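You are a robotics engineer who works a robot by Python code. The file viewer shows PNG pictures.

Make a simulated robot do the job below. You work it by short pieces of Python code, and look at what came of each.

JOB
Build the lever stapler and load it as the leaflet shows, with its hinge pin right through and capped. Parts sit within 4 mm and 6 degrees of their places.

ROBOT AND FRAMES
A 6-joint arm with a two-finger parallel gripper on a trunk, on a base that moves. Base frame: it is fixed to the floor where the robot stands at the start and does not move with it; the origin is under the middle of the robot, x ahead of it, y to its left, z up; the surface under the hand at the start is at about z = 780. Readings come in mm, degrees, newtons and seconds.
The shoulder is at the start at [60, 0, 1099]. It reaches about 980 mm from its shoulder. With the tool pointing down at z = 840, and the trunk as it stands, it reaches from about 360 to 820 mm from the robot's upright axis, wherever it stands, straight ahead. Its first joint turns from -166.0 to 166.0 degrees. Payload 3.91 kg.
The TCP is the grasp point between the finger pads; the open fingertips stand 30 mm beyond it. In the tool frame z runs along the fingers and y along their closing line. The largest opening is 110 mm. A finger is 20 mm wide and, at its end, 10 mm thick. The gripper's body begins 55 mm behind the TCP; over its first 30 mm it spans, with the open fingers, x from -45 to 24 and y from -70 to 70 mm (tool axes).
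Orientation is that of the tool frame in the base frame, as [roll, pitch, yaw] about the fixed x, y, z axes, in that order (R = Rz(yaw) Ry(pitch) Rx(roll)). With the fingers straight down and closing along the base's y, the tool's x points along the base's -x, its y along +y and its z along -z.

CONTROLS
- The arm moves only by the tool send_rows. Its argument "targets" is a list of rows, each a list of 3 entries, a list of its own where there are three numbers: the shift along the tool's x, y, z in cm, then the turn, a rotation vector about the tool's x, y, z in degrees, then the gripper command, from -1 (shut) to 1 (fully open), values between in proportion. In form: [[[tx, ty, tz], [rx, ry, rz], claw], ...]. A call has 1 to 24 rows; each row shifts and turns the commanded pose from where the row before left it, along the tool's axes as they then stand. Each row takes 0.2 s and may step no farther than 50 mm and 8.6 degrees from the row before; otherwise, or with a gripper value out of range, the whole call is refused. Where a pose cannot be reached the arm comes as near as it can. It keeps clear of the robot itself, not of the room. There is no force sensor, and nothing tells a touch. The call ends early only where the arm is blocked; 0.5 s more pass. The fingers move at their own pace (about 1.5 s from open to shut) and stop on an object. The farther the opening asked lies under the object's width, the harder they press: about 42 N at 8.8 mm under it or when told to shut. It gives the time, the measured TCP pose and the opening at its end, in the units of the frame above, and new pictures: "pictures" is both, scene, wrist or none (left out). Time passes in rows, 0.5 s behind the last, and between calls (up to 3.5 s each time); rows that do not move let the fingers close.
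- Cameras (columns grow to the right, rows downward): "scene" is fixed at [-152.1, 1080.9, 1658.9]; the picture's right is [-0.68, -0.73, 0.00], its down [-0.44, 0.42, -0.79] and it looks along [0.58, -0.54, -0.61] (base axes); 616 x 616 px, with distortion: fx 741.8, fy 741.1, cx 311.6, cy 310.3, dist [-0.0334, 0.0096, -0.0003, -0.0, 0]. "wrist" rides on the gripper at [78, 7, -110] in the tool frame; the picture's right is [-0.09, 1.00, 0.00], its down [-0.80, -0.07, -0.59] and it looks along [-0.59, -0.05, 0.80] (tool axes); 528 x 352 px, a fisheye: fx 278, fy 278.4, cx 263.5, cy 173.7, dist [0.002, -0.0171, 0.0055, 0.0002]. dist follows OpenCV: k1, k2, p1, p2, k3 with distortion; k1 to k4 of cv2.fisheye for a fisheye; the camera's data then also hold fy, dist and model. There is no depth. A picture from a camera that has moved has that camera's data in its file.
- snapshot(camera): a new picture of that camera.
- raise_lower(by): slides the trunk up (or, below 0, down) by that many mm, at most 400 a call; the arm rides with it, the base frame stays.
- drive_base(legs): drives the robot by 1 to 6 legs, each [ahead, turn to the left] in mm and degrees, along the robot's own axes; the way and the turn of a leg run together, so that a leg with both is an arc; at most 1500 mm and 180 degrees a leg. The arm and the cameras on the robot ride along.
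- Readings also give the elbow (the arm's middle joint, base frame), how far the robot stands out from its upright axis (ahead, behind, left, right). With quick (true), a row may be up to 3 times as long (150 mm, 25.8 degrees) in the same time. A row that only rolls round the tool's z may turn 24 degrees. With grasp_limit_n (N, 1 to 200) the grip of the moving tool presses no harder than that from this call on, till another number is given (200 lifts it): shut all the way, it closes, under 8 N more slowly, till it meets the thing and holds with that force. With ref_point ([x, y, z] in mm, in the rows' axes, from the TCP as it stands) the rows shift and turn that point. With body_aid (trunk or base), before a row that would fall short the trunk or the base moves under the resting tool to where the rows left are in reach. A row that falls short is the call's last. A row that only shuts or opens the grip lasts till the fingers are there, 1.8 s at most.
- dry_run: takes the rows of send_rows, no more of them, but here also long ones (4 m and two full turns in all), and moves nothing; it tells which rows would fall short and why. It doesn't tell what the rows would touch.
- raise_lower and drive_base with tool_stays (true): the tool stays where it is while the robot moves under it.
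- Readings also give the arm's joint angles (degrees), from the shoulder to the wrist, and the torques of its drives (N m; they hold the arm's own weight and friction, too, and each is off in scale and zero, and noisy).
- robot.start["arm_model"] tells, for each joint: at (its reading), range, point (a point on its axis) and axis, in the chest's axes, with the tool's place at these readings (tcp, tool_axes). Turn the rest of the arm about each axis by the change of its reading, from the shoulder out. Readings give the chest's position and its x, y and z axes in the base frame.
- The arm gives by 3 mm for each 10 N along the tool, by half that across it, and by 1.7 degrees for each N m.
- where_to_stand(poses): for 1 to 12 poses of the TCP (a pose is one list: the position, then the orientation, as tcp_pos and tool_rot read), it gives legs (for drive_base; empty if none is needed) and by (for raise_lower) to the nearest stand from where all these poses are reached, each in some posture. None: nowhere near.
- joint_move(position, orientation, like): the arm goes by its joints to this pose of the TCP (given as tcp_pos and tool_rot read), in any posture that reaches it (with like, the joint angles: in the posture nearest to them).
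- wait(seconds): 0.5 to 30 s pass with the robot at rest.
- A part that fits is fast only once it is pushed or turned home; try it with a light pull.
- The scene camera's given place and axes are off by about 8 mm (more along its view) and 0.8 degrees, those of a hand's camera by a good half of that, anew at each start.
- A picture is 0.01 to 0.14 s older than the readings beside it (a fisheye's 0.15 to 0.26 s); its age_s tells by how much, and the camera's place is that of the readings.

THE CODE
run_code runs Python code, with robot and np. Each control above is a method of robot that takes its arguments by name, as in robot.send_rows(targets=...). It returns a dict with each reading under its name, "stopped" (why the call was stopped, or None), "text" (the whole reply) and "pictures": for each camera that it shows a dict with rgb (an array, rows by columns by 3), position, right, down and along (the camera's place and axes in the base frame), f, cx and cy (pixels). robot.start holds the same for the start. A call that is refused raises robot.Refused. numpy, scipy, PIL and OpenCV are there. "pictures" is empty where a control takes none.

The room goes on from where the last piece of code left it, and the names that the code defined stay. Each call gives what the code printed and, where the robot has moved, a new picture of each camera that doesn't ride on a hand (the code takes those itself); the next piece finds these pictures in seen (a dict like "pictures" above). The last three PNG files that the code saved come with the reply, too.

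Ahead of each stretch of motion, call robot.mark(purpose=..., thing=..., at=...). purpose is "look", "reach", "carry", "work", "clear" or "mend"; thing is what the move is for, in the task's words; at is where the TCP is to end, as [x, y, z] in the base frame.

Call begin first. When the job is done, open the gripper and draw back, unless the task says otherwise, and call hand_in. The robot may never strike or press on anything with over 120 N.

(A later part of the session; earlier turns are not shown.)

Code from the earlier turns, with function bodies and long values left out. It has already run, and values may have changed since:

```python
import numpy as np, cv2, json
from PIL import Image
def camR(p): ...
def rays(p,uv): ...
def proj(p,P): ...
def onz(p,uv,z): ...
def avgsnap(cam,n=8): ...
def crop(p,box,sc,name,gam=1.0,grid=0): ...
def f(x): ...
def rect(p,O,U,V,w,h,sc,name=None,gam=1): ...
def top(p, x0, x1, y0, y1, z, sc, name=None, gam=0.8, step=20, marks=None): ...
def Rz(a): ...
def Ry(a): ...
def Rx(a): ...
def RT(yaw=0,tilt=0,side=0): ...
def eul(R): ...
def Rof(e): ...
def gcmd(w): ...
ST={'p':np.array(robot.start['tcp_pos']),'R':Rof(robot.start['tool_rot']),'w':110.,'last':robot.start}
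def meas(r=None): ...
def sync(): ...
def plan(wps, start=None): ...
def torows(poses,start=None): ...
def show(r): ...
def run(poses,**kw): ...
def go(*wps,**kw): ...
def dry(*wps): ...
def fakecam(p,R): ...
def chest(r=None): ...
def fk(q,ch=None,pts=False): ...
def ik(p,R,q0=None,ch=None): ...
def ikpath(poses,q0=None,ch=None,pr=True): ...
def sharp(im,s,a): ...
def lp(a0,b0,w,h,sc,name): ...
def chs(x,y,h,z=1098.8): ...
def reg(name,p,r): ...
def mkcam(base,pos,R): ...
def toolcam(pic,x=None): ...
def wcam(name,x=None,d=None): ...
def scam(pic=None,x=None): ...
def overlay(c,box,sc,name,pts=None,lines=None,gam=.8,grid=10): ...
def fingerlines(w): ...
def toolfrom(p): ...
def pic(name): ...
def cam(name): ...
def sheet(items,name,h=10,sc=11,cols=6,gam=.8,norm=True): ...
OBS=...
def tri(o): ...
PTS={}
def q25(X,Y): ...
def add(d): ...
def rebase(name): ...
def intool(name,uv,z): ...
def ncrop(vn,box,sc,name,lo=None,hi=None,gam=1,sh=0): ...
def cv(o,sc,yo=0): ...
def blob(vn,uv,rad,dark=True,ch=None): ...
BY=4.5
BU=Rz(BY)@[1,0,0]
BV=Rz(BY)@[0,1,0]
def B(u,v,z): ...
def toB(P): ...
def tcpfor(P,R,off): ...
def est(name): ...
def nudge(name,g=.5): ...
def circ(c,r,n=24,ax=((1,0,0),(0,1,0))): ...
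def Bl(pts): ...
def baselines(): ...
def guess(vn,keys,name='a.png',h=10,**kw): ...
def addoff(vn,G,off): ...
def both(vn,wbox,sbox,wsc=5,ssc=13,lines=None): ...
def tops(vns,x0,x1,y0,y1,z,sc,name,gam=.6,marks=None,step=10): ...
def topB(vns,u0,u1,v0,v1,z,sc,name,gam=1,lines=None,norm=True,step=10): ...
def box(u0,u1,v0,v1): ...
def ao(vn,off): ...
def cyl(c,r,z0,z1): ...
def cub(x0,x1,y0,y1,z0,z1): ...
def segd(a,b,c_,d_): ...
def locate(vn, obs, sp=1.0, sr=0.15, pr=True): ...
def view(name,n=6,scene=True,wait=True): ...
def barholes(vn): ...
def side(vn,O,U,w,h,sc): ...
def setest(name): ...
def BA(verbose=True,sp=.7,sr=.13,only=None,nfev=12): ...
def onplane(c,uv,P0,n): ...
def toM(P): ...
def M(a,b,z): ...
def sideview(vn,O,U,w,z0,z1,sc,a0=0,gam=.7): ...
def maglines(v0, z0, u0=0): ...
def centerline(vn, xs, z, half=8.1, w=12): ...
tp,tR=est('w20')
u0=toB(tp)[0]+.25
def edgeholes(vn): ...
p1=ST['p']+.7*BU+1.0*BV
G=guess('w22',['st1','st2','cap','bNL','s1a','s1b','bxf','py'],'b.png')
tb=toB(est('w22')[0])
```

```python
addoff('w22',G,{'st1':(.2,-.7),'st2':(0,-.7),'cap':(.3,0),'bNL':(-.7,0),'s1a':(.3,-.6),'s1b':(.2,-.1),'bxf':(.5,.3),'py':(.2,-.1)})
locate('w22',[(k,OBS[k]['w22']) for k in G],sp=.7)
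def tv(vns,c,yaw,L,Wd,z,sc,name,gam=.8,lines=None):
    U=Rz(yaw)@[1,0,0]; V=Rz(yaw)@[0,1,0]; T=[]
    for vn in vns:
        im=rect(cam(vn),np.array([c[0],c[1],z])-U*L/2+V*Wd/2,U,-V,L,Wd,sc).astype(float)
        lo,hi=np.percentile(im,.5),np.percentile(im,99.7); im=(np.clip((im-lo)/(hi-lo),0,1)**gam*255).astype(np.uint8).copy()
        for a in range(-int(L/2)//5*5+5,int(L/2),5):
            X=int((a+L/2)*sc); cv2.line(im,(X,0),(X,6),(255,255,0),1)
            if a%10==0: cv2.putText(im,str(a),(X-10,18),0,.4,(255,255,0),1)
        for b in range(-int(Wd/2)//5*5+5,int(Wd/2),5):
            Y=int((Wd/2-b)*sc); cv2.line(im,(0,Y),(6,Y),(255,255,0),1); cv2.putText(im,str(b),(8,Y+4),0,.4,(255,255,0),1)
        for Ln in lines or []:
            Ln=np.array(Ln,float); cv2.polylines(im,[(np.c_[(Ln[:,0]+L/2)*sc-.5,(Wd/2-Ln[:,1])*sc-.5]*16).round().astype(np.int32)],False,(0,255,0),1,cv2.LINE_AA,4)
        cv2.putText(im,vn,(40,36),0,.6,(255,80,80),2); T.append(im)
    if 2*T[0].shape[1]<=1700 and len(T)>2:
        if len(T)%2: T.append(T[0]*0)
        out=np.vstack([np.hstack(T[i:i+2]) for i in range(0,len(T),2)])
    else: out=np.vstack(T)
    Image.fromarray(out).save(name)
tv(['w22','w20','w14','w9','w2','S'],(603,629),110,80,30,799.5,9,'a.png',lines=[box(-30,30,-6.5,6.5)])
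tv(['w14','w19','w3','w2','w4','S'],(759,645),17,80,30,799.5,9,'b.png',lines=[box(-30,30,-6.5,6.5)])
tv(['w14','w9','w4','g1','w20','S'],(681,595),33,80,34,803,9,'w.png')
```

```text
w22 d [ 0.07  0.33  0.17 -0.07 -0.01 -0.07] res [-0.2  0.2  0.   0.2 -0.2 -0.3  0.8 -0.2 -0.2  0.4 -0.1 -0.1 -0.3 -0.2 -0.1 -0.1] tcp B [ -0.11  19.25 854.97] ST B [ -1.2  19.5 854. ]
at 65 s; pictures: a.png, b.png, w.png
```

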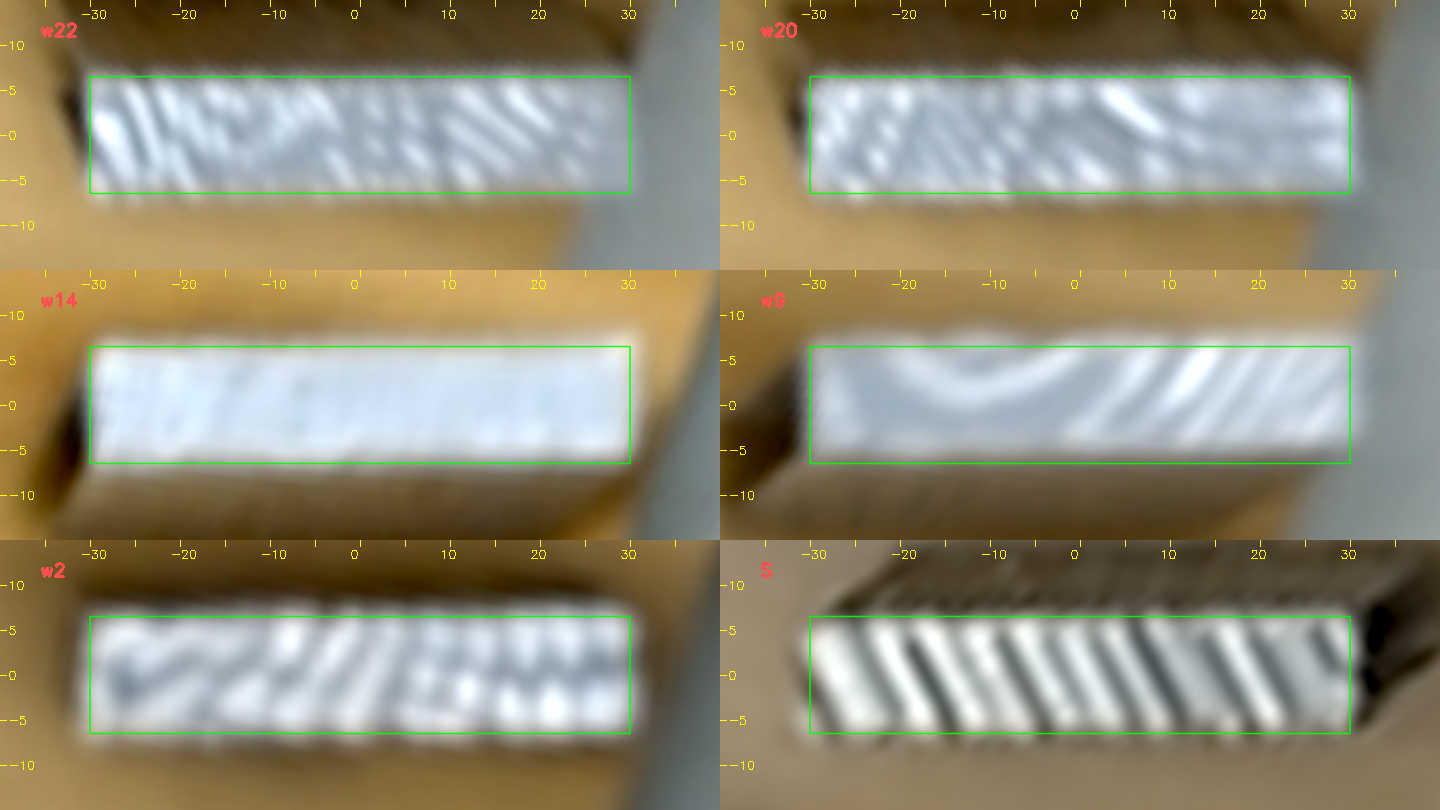

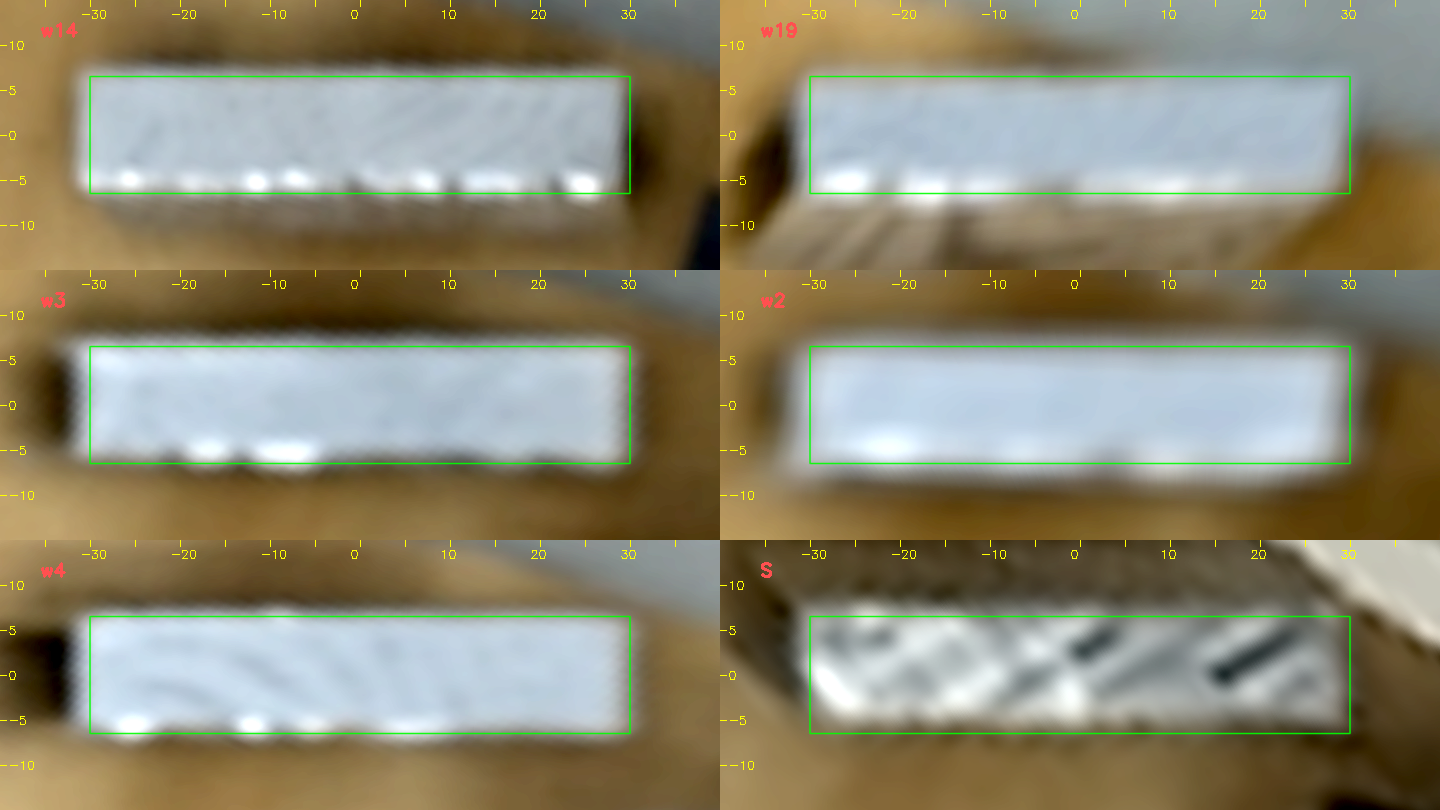

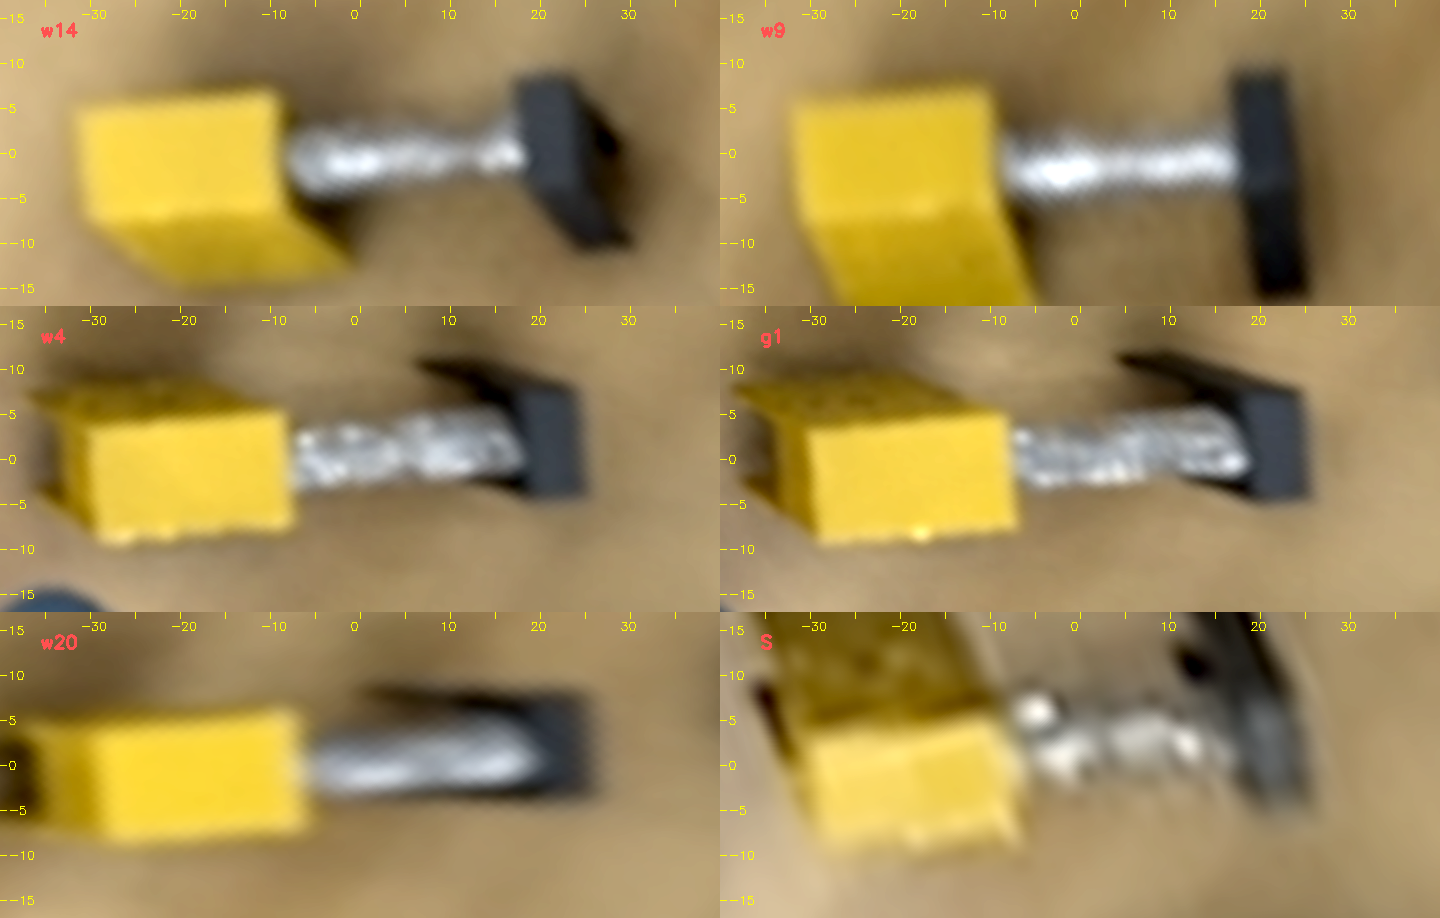

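```python
p0=ST['p'].copy()
robot.mark(purpose='work',thing='magazine',at=(p0+[0,0,-2]).tolist())
r=go((p0+.3*BV+[0,0,-2],None,0,3))
robot.mark(purpose='clear',thing='magazine',at=(p0+[0,0,40]).tolist())
r=go((p0+.3*BV+[0,0,.5],None,0,3),(None,None,30),(p0+[0,0,35],None,30,18))
ST['p']=ST['p']+[.6,0,0]
robot.mark(purpose='reach',thing='first staple strip',at=[602.8,629,825])
r=go(((545,602,895),RT(102),30,35),((602.8,629,862),RT(110),30,30))
p=view('w23'); crop(p,(0,0,528,352),2.5,'w.png',.9,20)
tv(['w23'],(602.8,629),110,80,30,799.6,14,'b.png',lines=[box(-30,30,-6.5,6.5)])
_=overlay(cam('S:w23'),(168,365,318,480),9,'a.png',lines=maglines(138.0,821.9,.2),gam=.8)
```

```text
t 65.1 tcp [482.1, 574.5, 854.5] rot [-179.9, 0.0, -85.4] w 16.3 stop None | err [ 1.15 -0.34  2.5 ] [ 0.01 -0.1   0.1 ]
  q [-13.5, 15.0, 0.0, 139.2, 0.1, 25.7, -71.7] tq [0.37, -8.27, -2.5, -4.67, 0.11, -0.38, 0.07]
t 66.8 tcp [482.1, 574.7, 887.9] rot [-179.9, 0.0, -85.4] w 30.1 stop None | err [ 1.13  0.15 -1.1 ] [ 0.01 -0.1   0.1 ]
  q [-13.4, 9.9, 0.0, 138.1, 0.1, 31.9, -71.8] tq [0.9, -10.58, -2.41, -6.05, -0.14, 0.34, 0.09]
t 68.2 tcp [601.9, 630.4, 860.2] rot [-179.9, -0.2, -70.2] w 30.1 stop None | err [-0.9  1.4 -1.8] [-0.15 -0.16 -0.2 ]
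  q [-14.0, 27.1, 0.0, 116.0, -0.3, 36.8, -86.1] tq [0.56, -17.79, -2.53, -6.21, -0.16, 0.19, 0.16]
w23 tcp [603.82 629.65 860.02] rot [-179.83   -0.25  -70.37] err [ 1.02  0.65 -1.98] [-0.18 -0.25 -0.37]
at 69 s; pictures: scene, w.png, b.png, a.png
```

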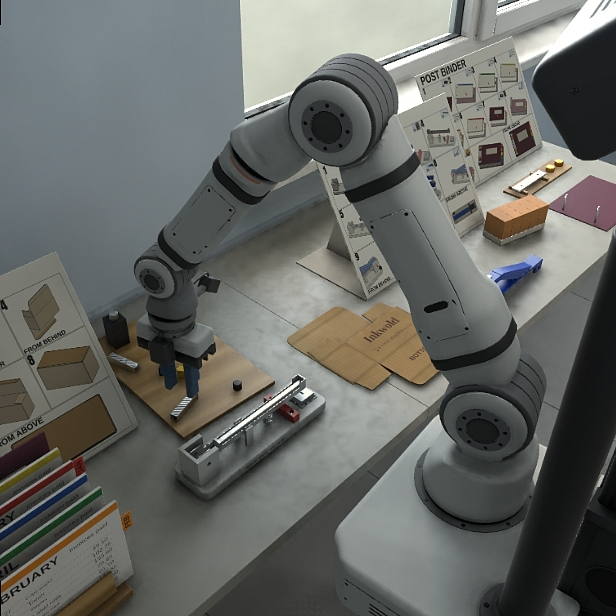

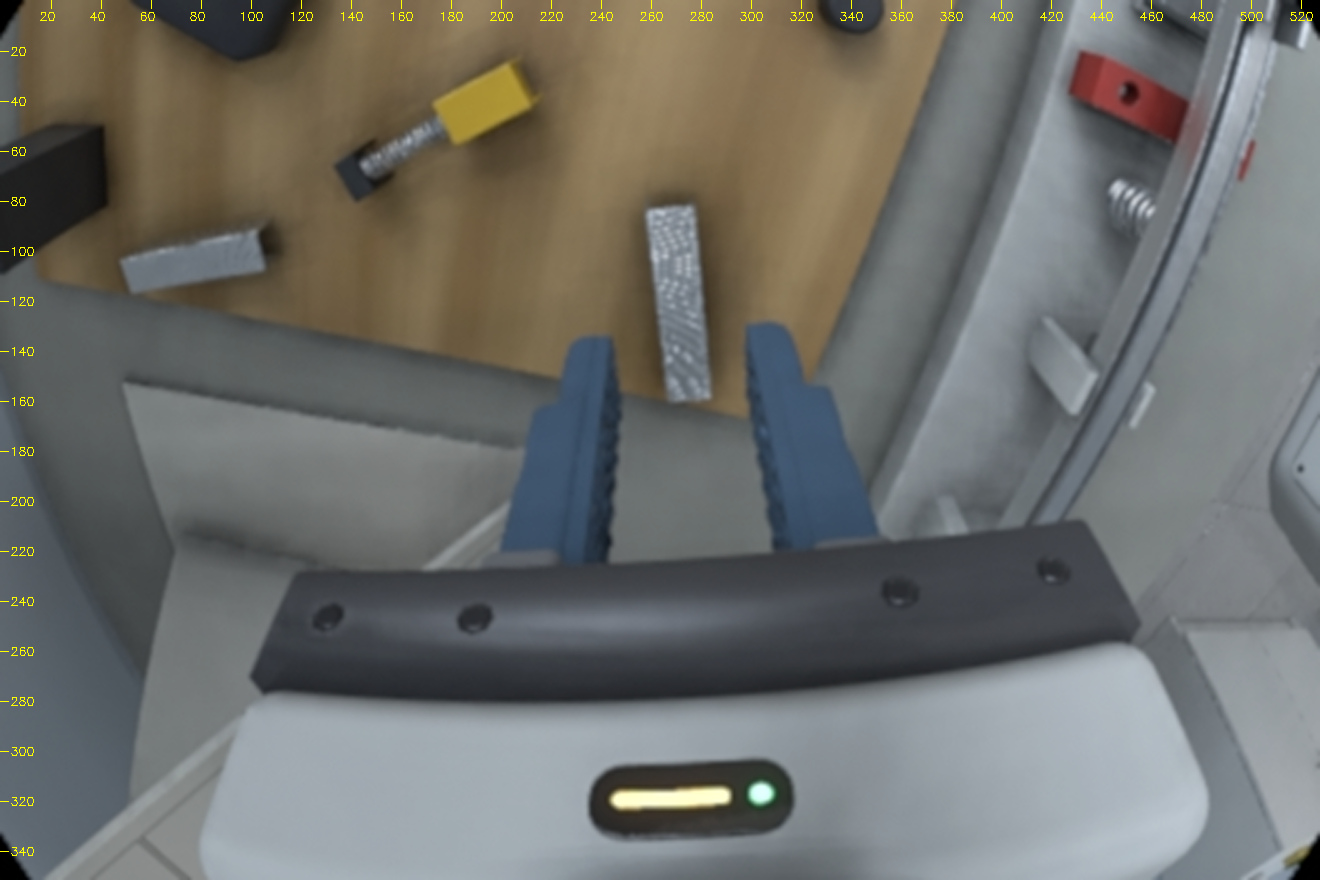

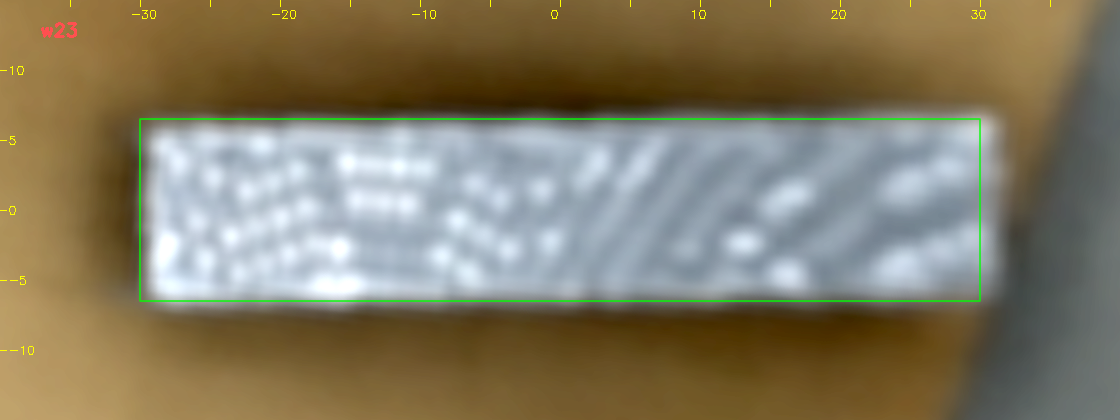

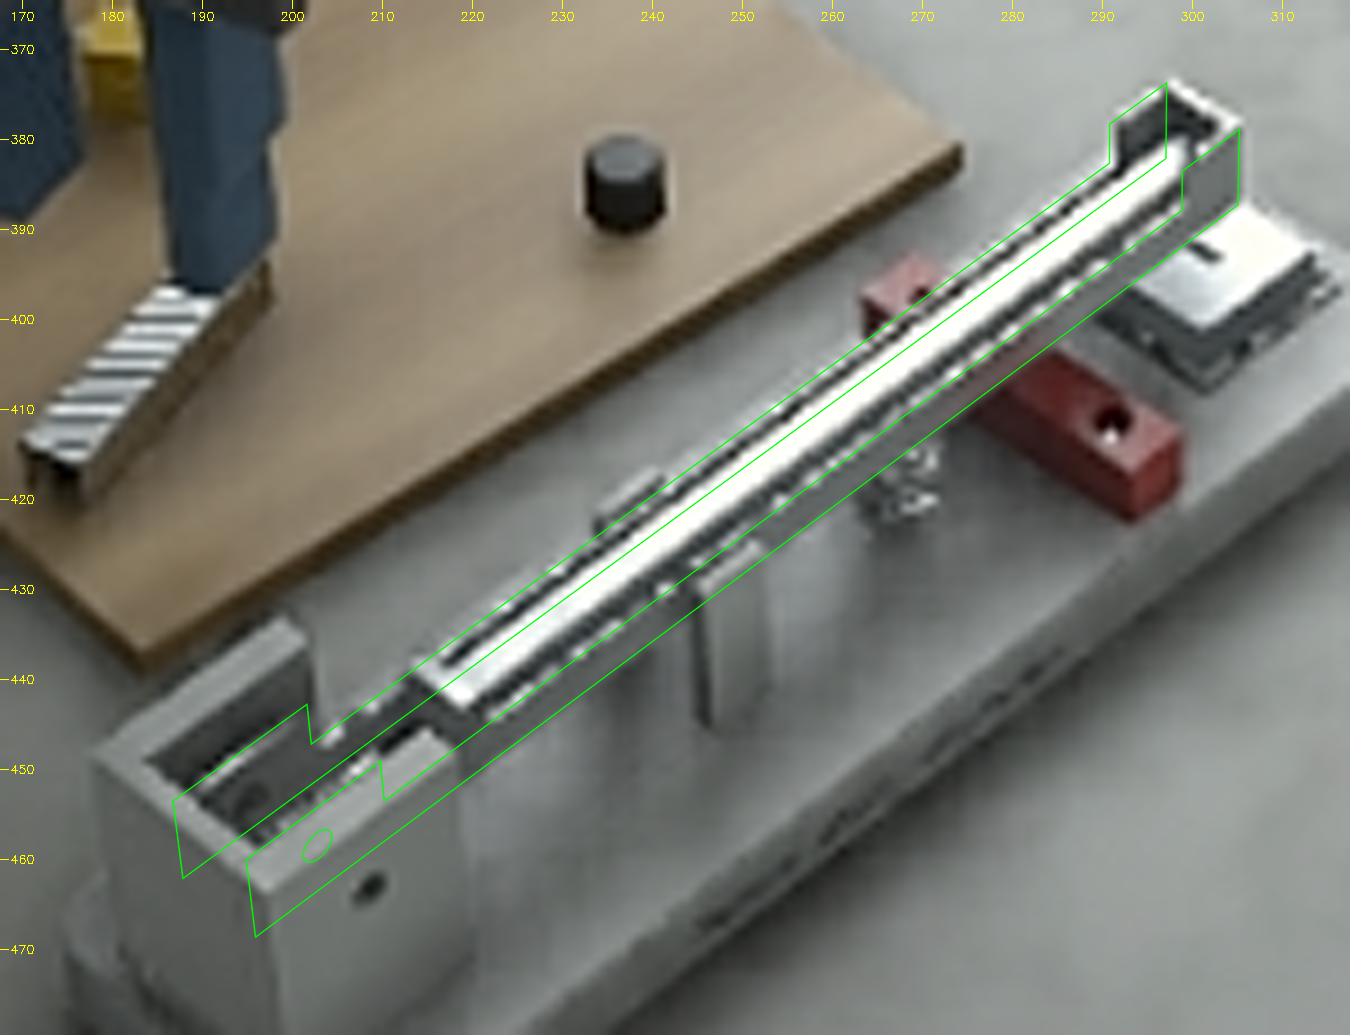

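```python
G=guess('w23',['s1a','s1b','s2c','s2d','py','bxf','st2','hoD','poF','poN'],'a.png')
nudge('w23',.8)
g=np.array([602.8,629,825.2])+Rz(110)@[.9,.1,0]
r=go((g+[0,0,12],RT(110.4),26,13),(g,None,26,6),(None,None,0),grasp_limit_n=14)
p=view('g5'); ncrop('g5',(200,80,340,225),8,'w.png',sh=.4,gam=.9);
```

```text
t 71.3 tcp [604.4, 630.9, 825.6] rot [179.9, 0.3, -69.3] w 12.4 stop None | err [2.   1.09 0.4 ] [0.25 0.2  0.3 ]
  q [-13.8, 31.0, 0.0, 116.4, 0.5, 32.8, -88.0] tq [0.93, -18.31, -2.42, -6.01, -0.17, 0.19, 0.13]
g5 tcp [605.44 628.85 826.09] rot [179.76   0.21 -69.36] err [ 3.04 -0.96  0.89] [0.11 0.3  0.24]
at 72 s; pictures: scene, a.png, w.png
```

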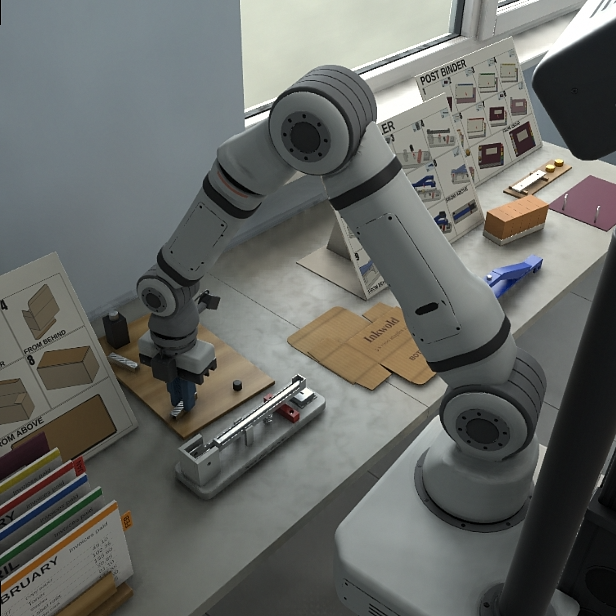

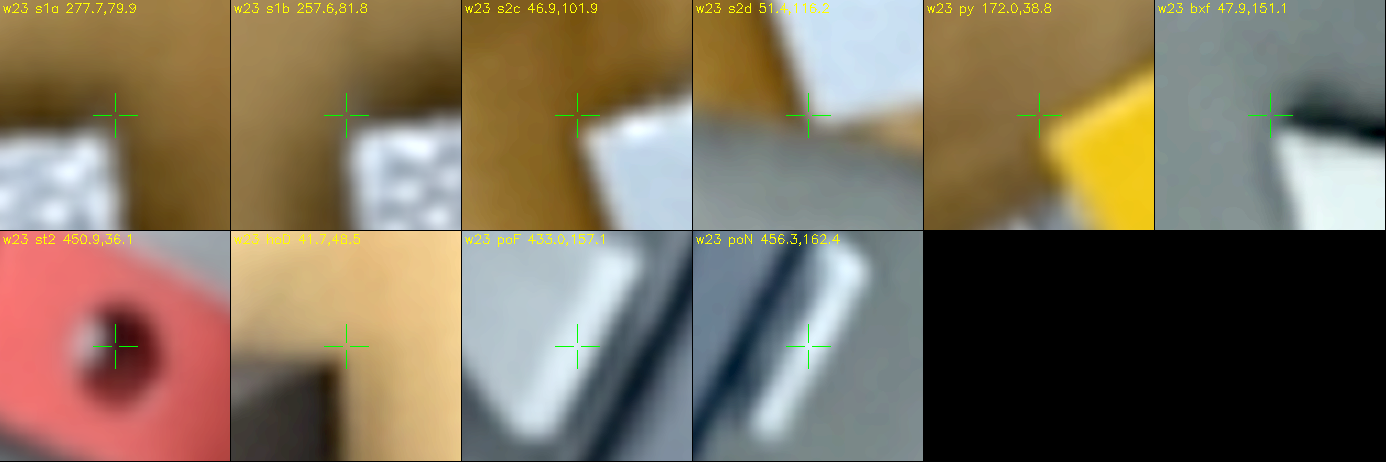

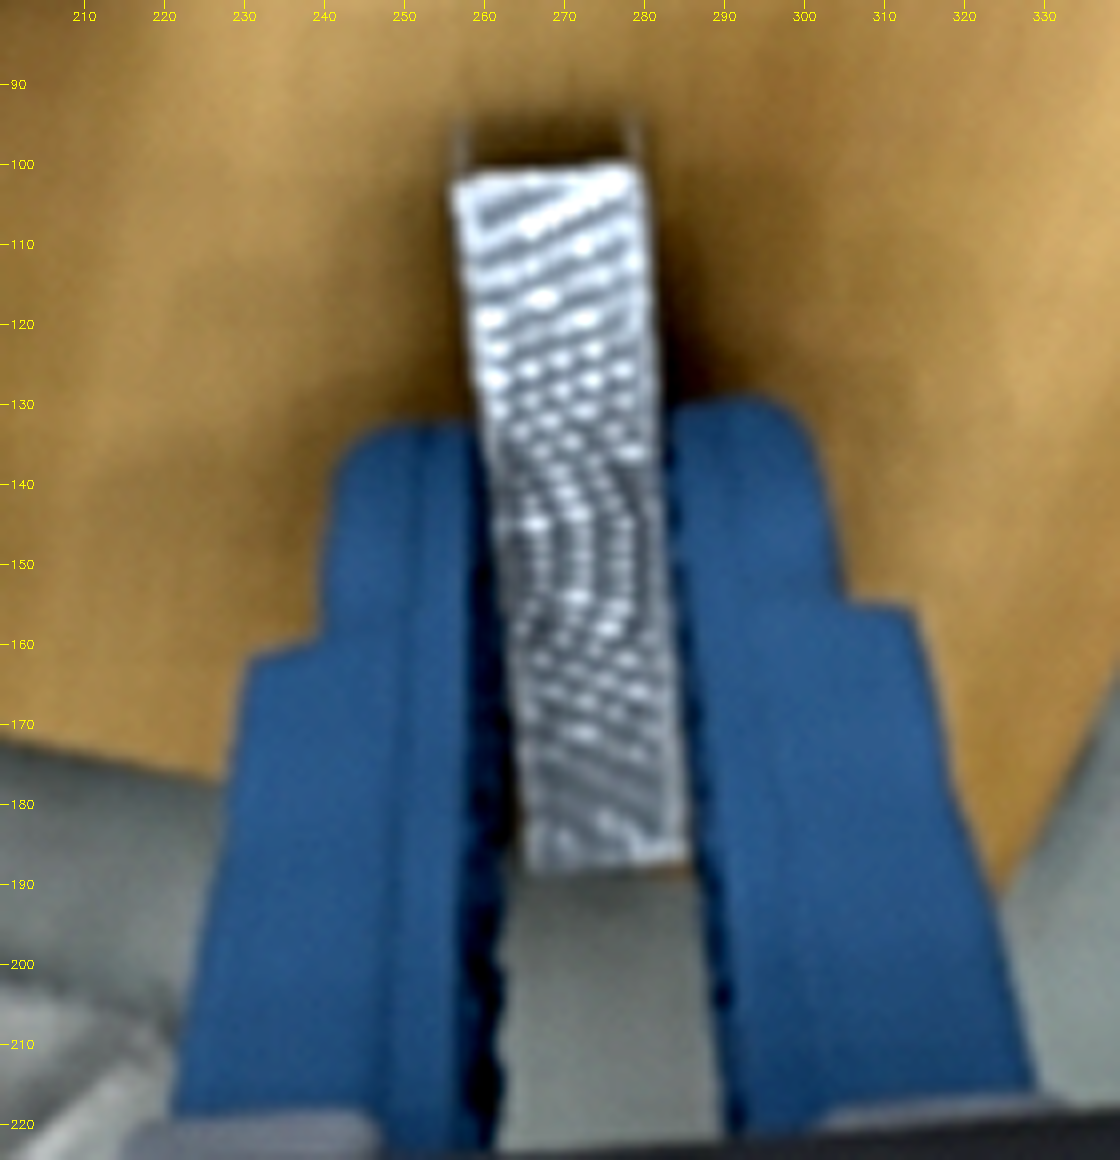

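```python
addoff('w23',G,{'s1a':(0,1.2),'s1b':(0,1),'s2c':(.3,1.5),'s2d':(.2,1.3),'py':(0,2),'bxf':(.5,1.3),'st2':(0,.9),'hoD':(-.2,1.3),'poF':(0,.3),'poN':(.3,.6)})
A=intool('g5',[(255.8,101.7),(279.4,99.5),(285.6,187.2),(265.4,188.5)],26.1); print(A,A.mean(0))
ST['p']=ST['p']+[1.2,0,.3]
robot.mark(purpose='carry',thing='first staple strip',at=B(.2,-45.5,862).tolist())
r=go((ST['p']+[0,0,20],None,0,10),((585,605,885),RT(107),0,35),(B(8,-40,895),RT(BY+91),0,40),(B(.2,-45,884),RT(BY+90),0,8))
p=view('w24'); ncrop('w24',(200,40,340,225),7,'w.png',sh=.4,gam=.9);
G=guess('w24',['st1','st2','cap','bNR','frFF','frNF','s1a','py'],'b.png')
ncrop('S:w24',(255,350,320,415),14,'a.png',gam=.8,sh=.3);
```

```text
[[ 30.64  -6.49  26.1 ]
 [ 30.79   6.25  26.1 ]
 [-29.74   6.57  26.1 ]
 [-29.61  -6.67  26.1 ]] [ 0.52 -0.09 26.1 ]
t 74.3 tcp [486.5, 509.8, 884.2] rot [179.8, 0.1, -85.2] w 12.4 stop None | err [-0.93 -0.55  0.2 ] [0.08 0.21 0.3 ]
  q [-2.3, 8.9, 0.0, 140.2, 0.4, 31.0, -83.4] tq [0.65, -9.89, -2.41, -5.54, -0.23, 0.17, 0.15]
w24 tcp [487.96 508.91 884.4 ] rot [179.73   0.07 -85.37] err [ 0.53 -1.45  0.4 ] [0.05 0.28 0.14]
at 75 s; pictures: scene, w.png, b.png, a.png
```

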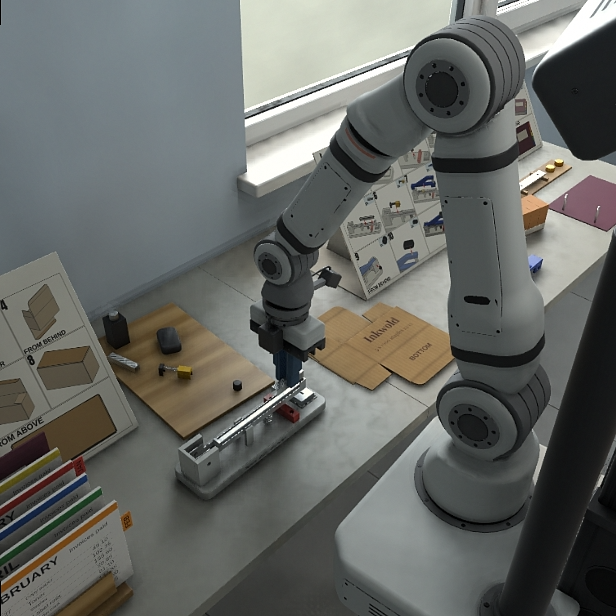

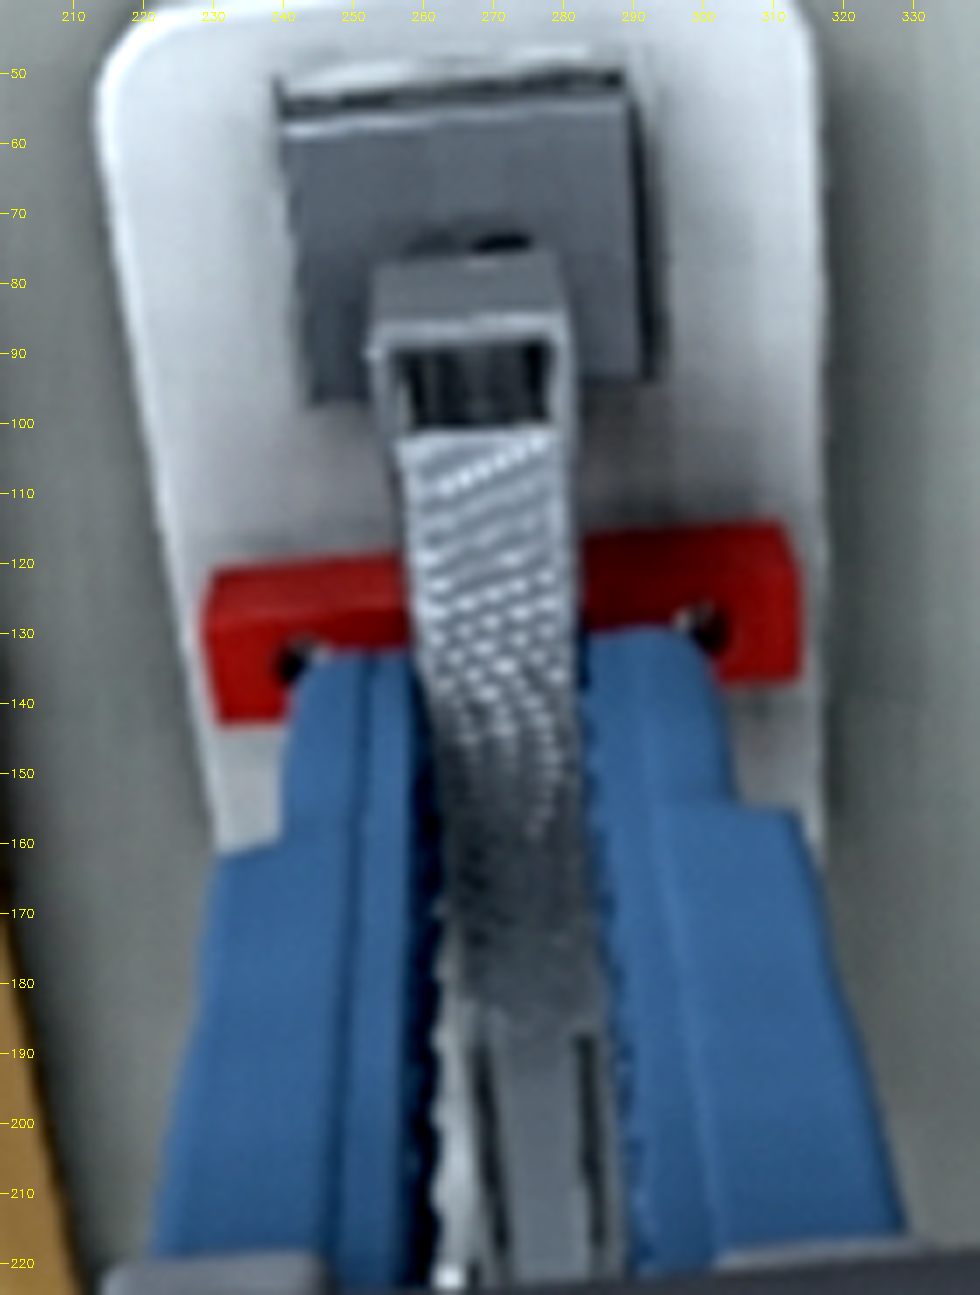

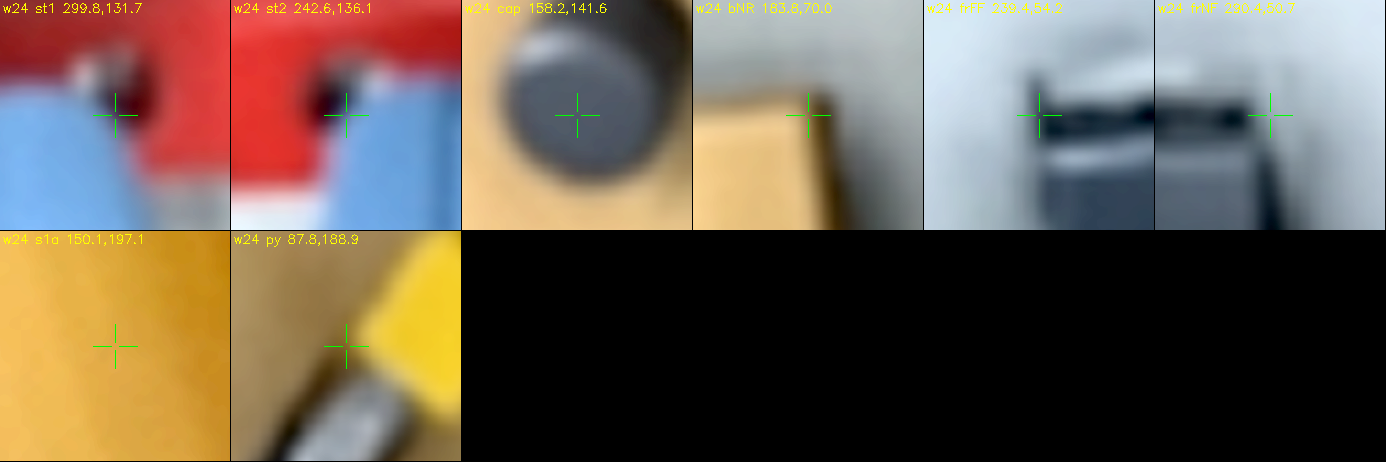

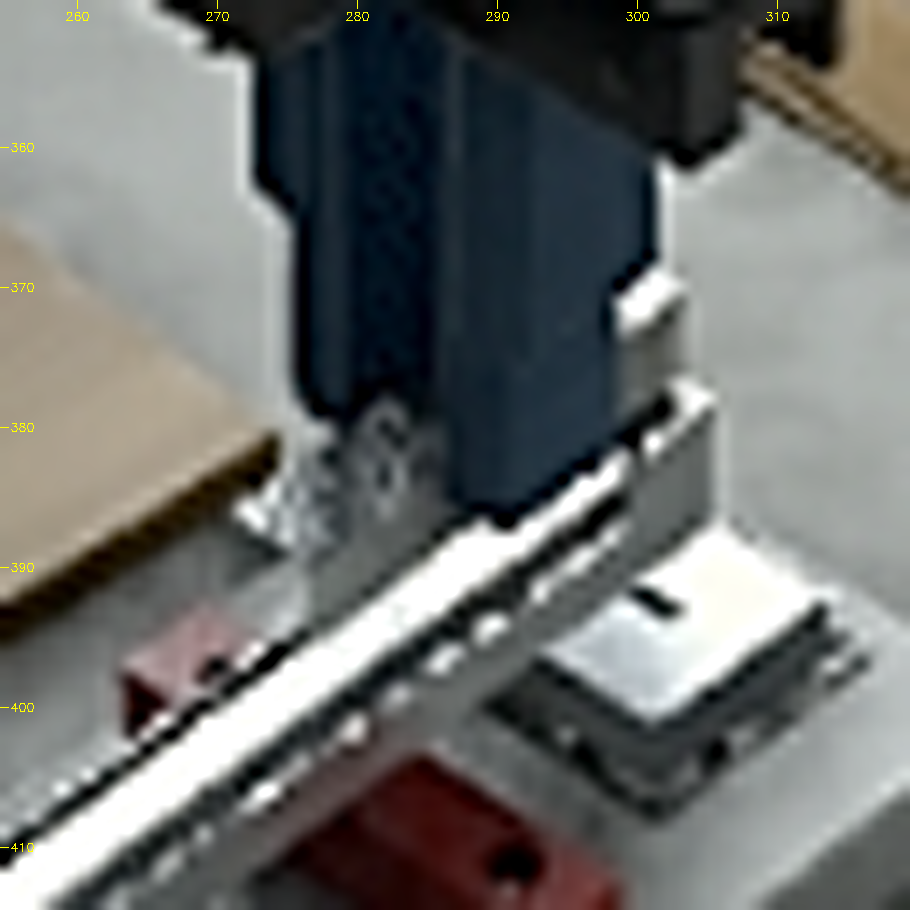

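```python
addoff('w24',G,{'st1':(-.1,-1.7),'st2':(.2,-1.5),'cap':(.2,-.7),'bNR':(.2,-.3),'py':(1,-1.2)})
locate('w24',[(k,OBS[k]['w24']) for k in('st1','st2','cap','bNR','py')],sp=.7)
c=cam('w24'); tp,tR=est('w24')
print('nose outer',toB(onz(c,[(252,85.5),(280.6,83.3)],840.8)),'inner',toB(onz(c,[(255.5,89.3),(277.8,87.7)],840.8)))
print('tri',toB(tri({'w24':(280.6,83.3),'S':(305.5,378.2)})))
print('rail',toB(onz(c,[(276,195),(277.7,215)],832)))
A=intool('w24',[(255.8,101.7),(279.4,99.5),(285.6,187.2),(265.4,188.5)],26.1)
print('strip',toB(tp+A@tR.T))
print('strip S',toB(onplane(scam(),[(303.2,370.2),(303.3,376),(276.3,389.5),(276.5,395.3)],B(toB(tp)[0]-6.4,0,0),BU)))
topB(['w24'],-16,16,-95,50,832,10,'a.png',lines=[box(-4.6,5,-78,50)]);
Image.fromarray(np.vstack([sideview('w23',B(5,0,0),-BV,170,810,850,8,-100,1),sideview('S:w23',B(-4.6,0,0),-BV,170,810,850,8,-100,1),sideview('S:w23',B(5,0,0),-BV,170,810,850,8,-100,1)])).save('b.png')
```

```text
w24 d [-0.09  0.38  1.12  0.06 -0.06 -0.14] res [ 0.   0.4 -0.1  0.3  0.3 -0.3  0.1 -0.5 -0.4  0.4] tcp B [ -0.25 -45.69 885.22] ST B [  0.2 -45.  884. ]
nose outer [[  8.54 -79.76 840.8 ]
 [ -8.42 -79.64 840.8 ]] inner [[  6.73 -77.15 840.8 ]
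 [ -6.57 -76.99 840.8 ]]
tri [ -8.3  -79.53 840.75]
rail [[  0.23  13.71 832.  ]
 [  0.18  36.28 832.  ]]
strip [[  6.2  -76.27 859.05]
 [ -6.53 -76.44 859.09]
 [ -6.94 -15.92 859.19]
 [  6.29 -16.03 859.15]]
strip S [[ -6.65 -75.37 859.77]
 [ -6.65 -75.83 847.02]
 [ -6.65 -14.75 860.16]
 [ -6.65 -15.   847.65]]
at 75 s; pictures: a.png, b.png
```

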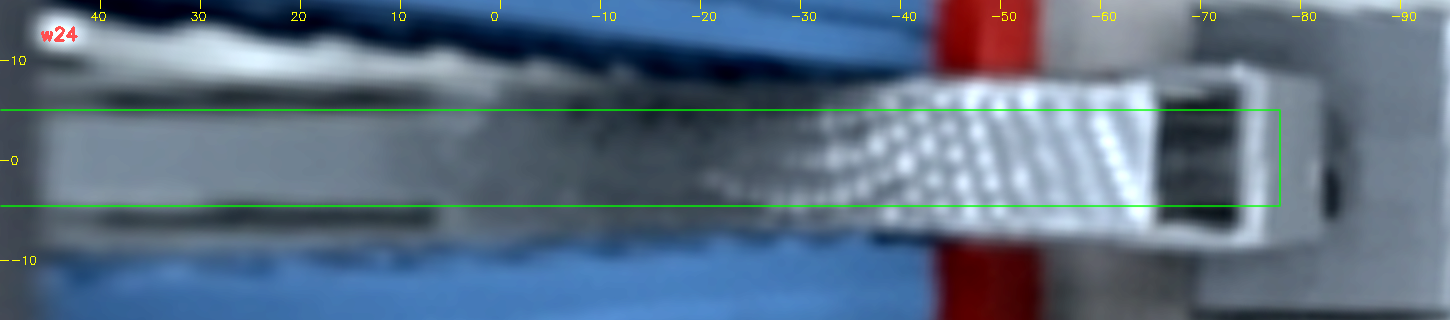

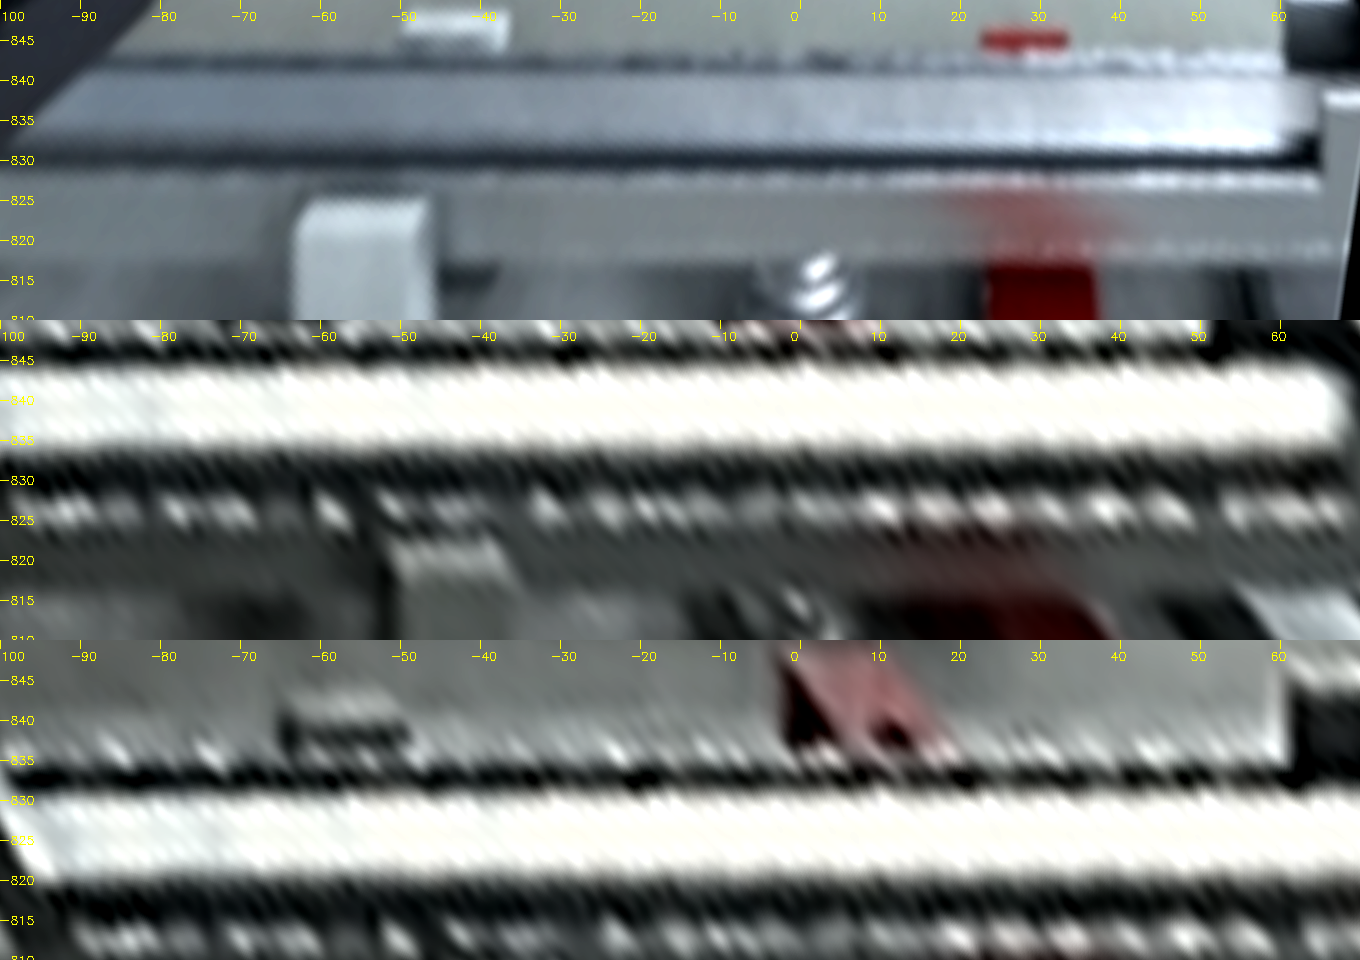

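```python
p1=ST['p']+.45*BU+.3*BV
r=go((p1+[0,0,-3],None,0,3),(p1+[0,0,-12],None,0,3))
p=view('w25'); ncrop('w25',(200,60,340,225),7,'w.png',sh=.4,gam=.9);
def stripcheck(vn,zt,v0=-95,v1=50):
    return topB([vn],-16,16,v0,v1,zt,10,'a.png',lines=[[(0,v0),(0,v1)]])
G=guess('w25',['st1','st2','cap','bNR','py'],'b.png')
tp,tR=est('w25'); print(toB(tp+A@tR.T))
Image.fromarray(np.vstack([stripcheck('w25',840.8),stripcheck('w25',832.3)])).save('a.png')
```

```text
t 76.0 tcp [486.4, 509.9, 873.0] rot [179.8, 0.0, -85.2] w 12.4 stop None | err [-1.46 -0.79  1.  ] [-0.02  0.2   0.3 ]
  q [-2.3, 10.9, 0.0, 140.7, 0.4, 28.6, -83.3] tq [0.68, -11.27, -2.44, -5.29, -0.13, 0.22, 0.09]
w25 tcp [488.01 510.08 873.52] rot [179.82   0.15 -85.43] err [ 0.15 -0.61  1.52] [0.14 0.2  0.07]
[[  6.4  -75.92 847.25]
 [ -6.34 -76.11 847.29]
 [ -6.85 -15.59 847.37]
 [  6.38 -15.68 847.33]]
at 77 s; pictures: scene, w.png, b.png, a.png
```

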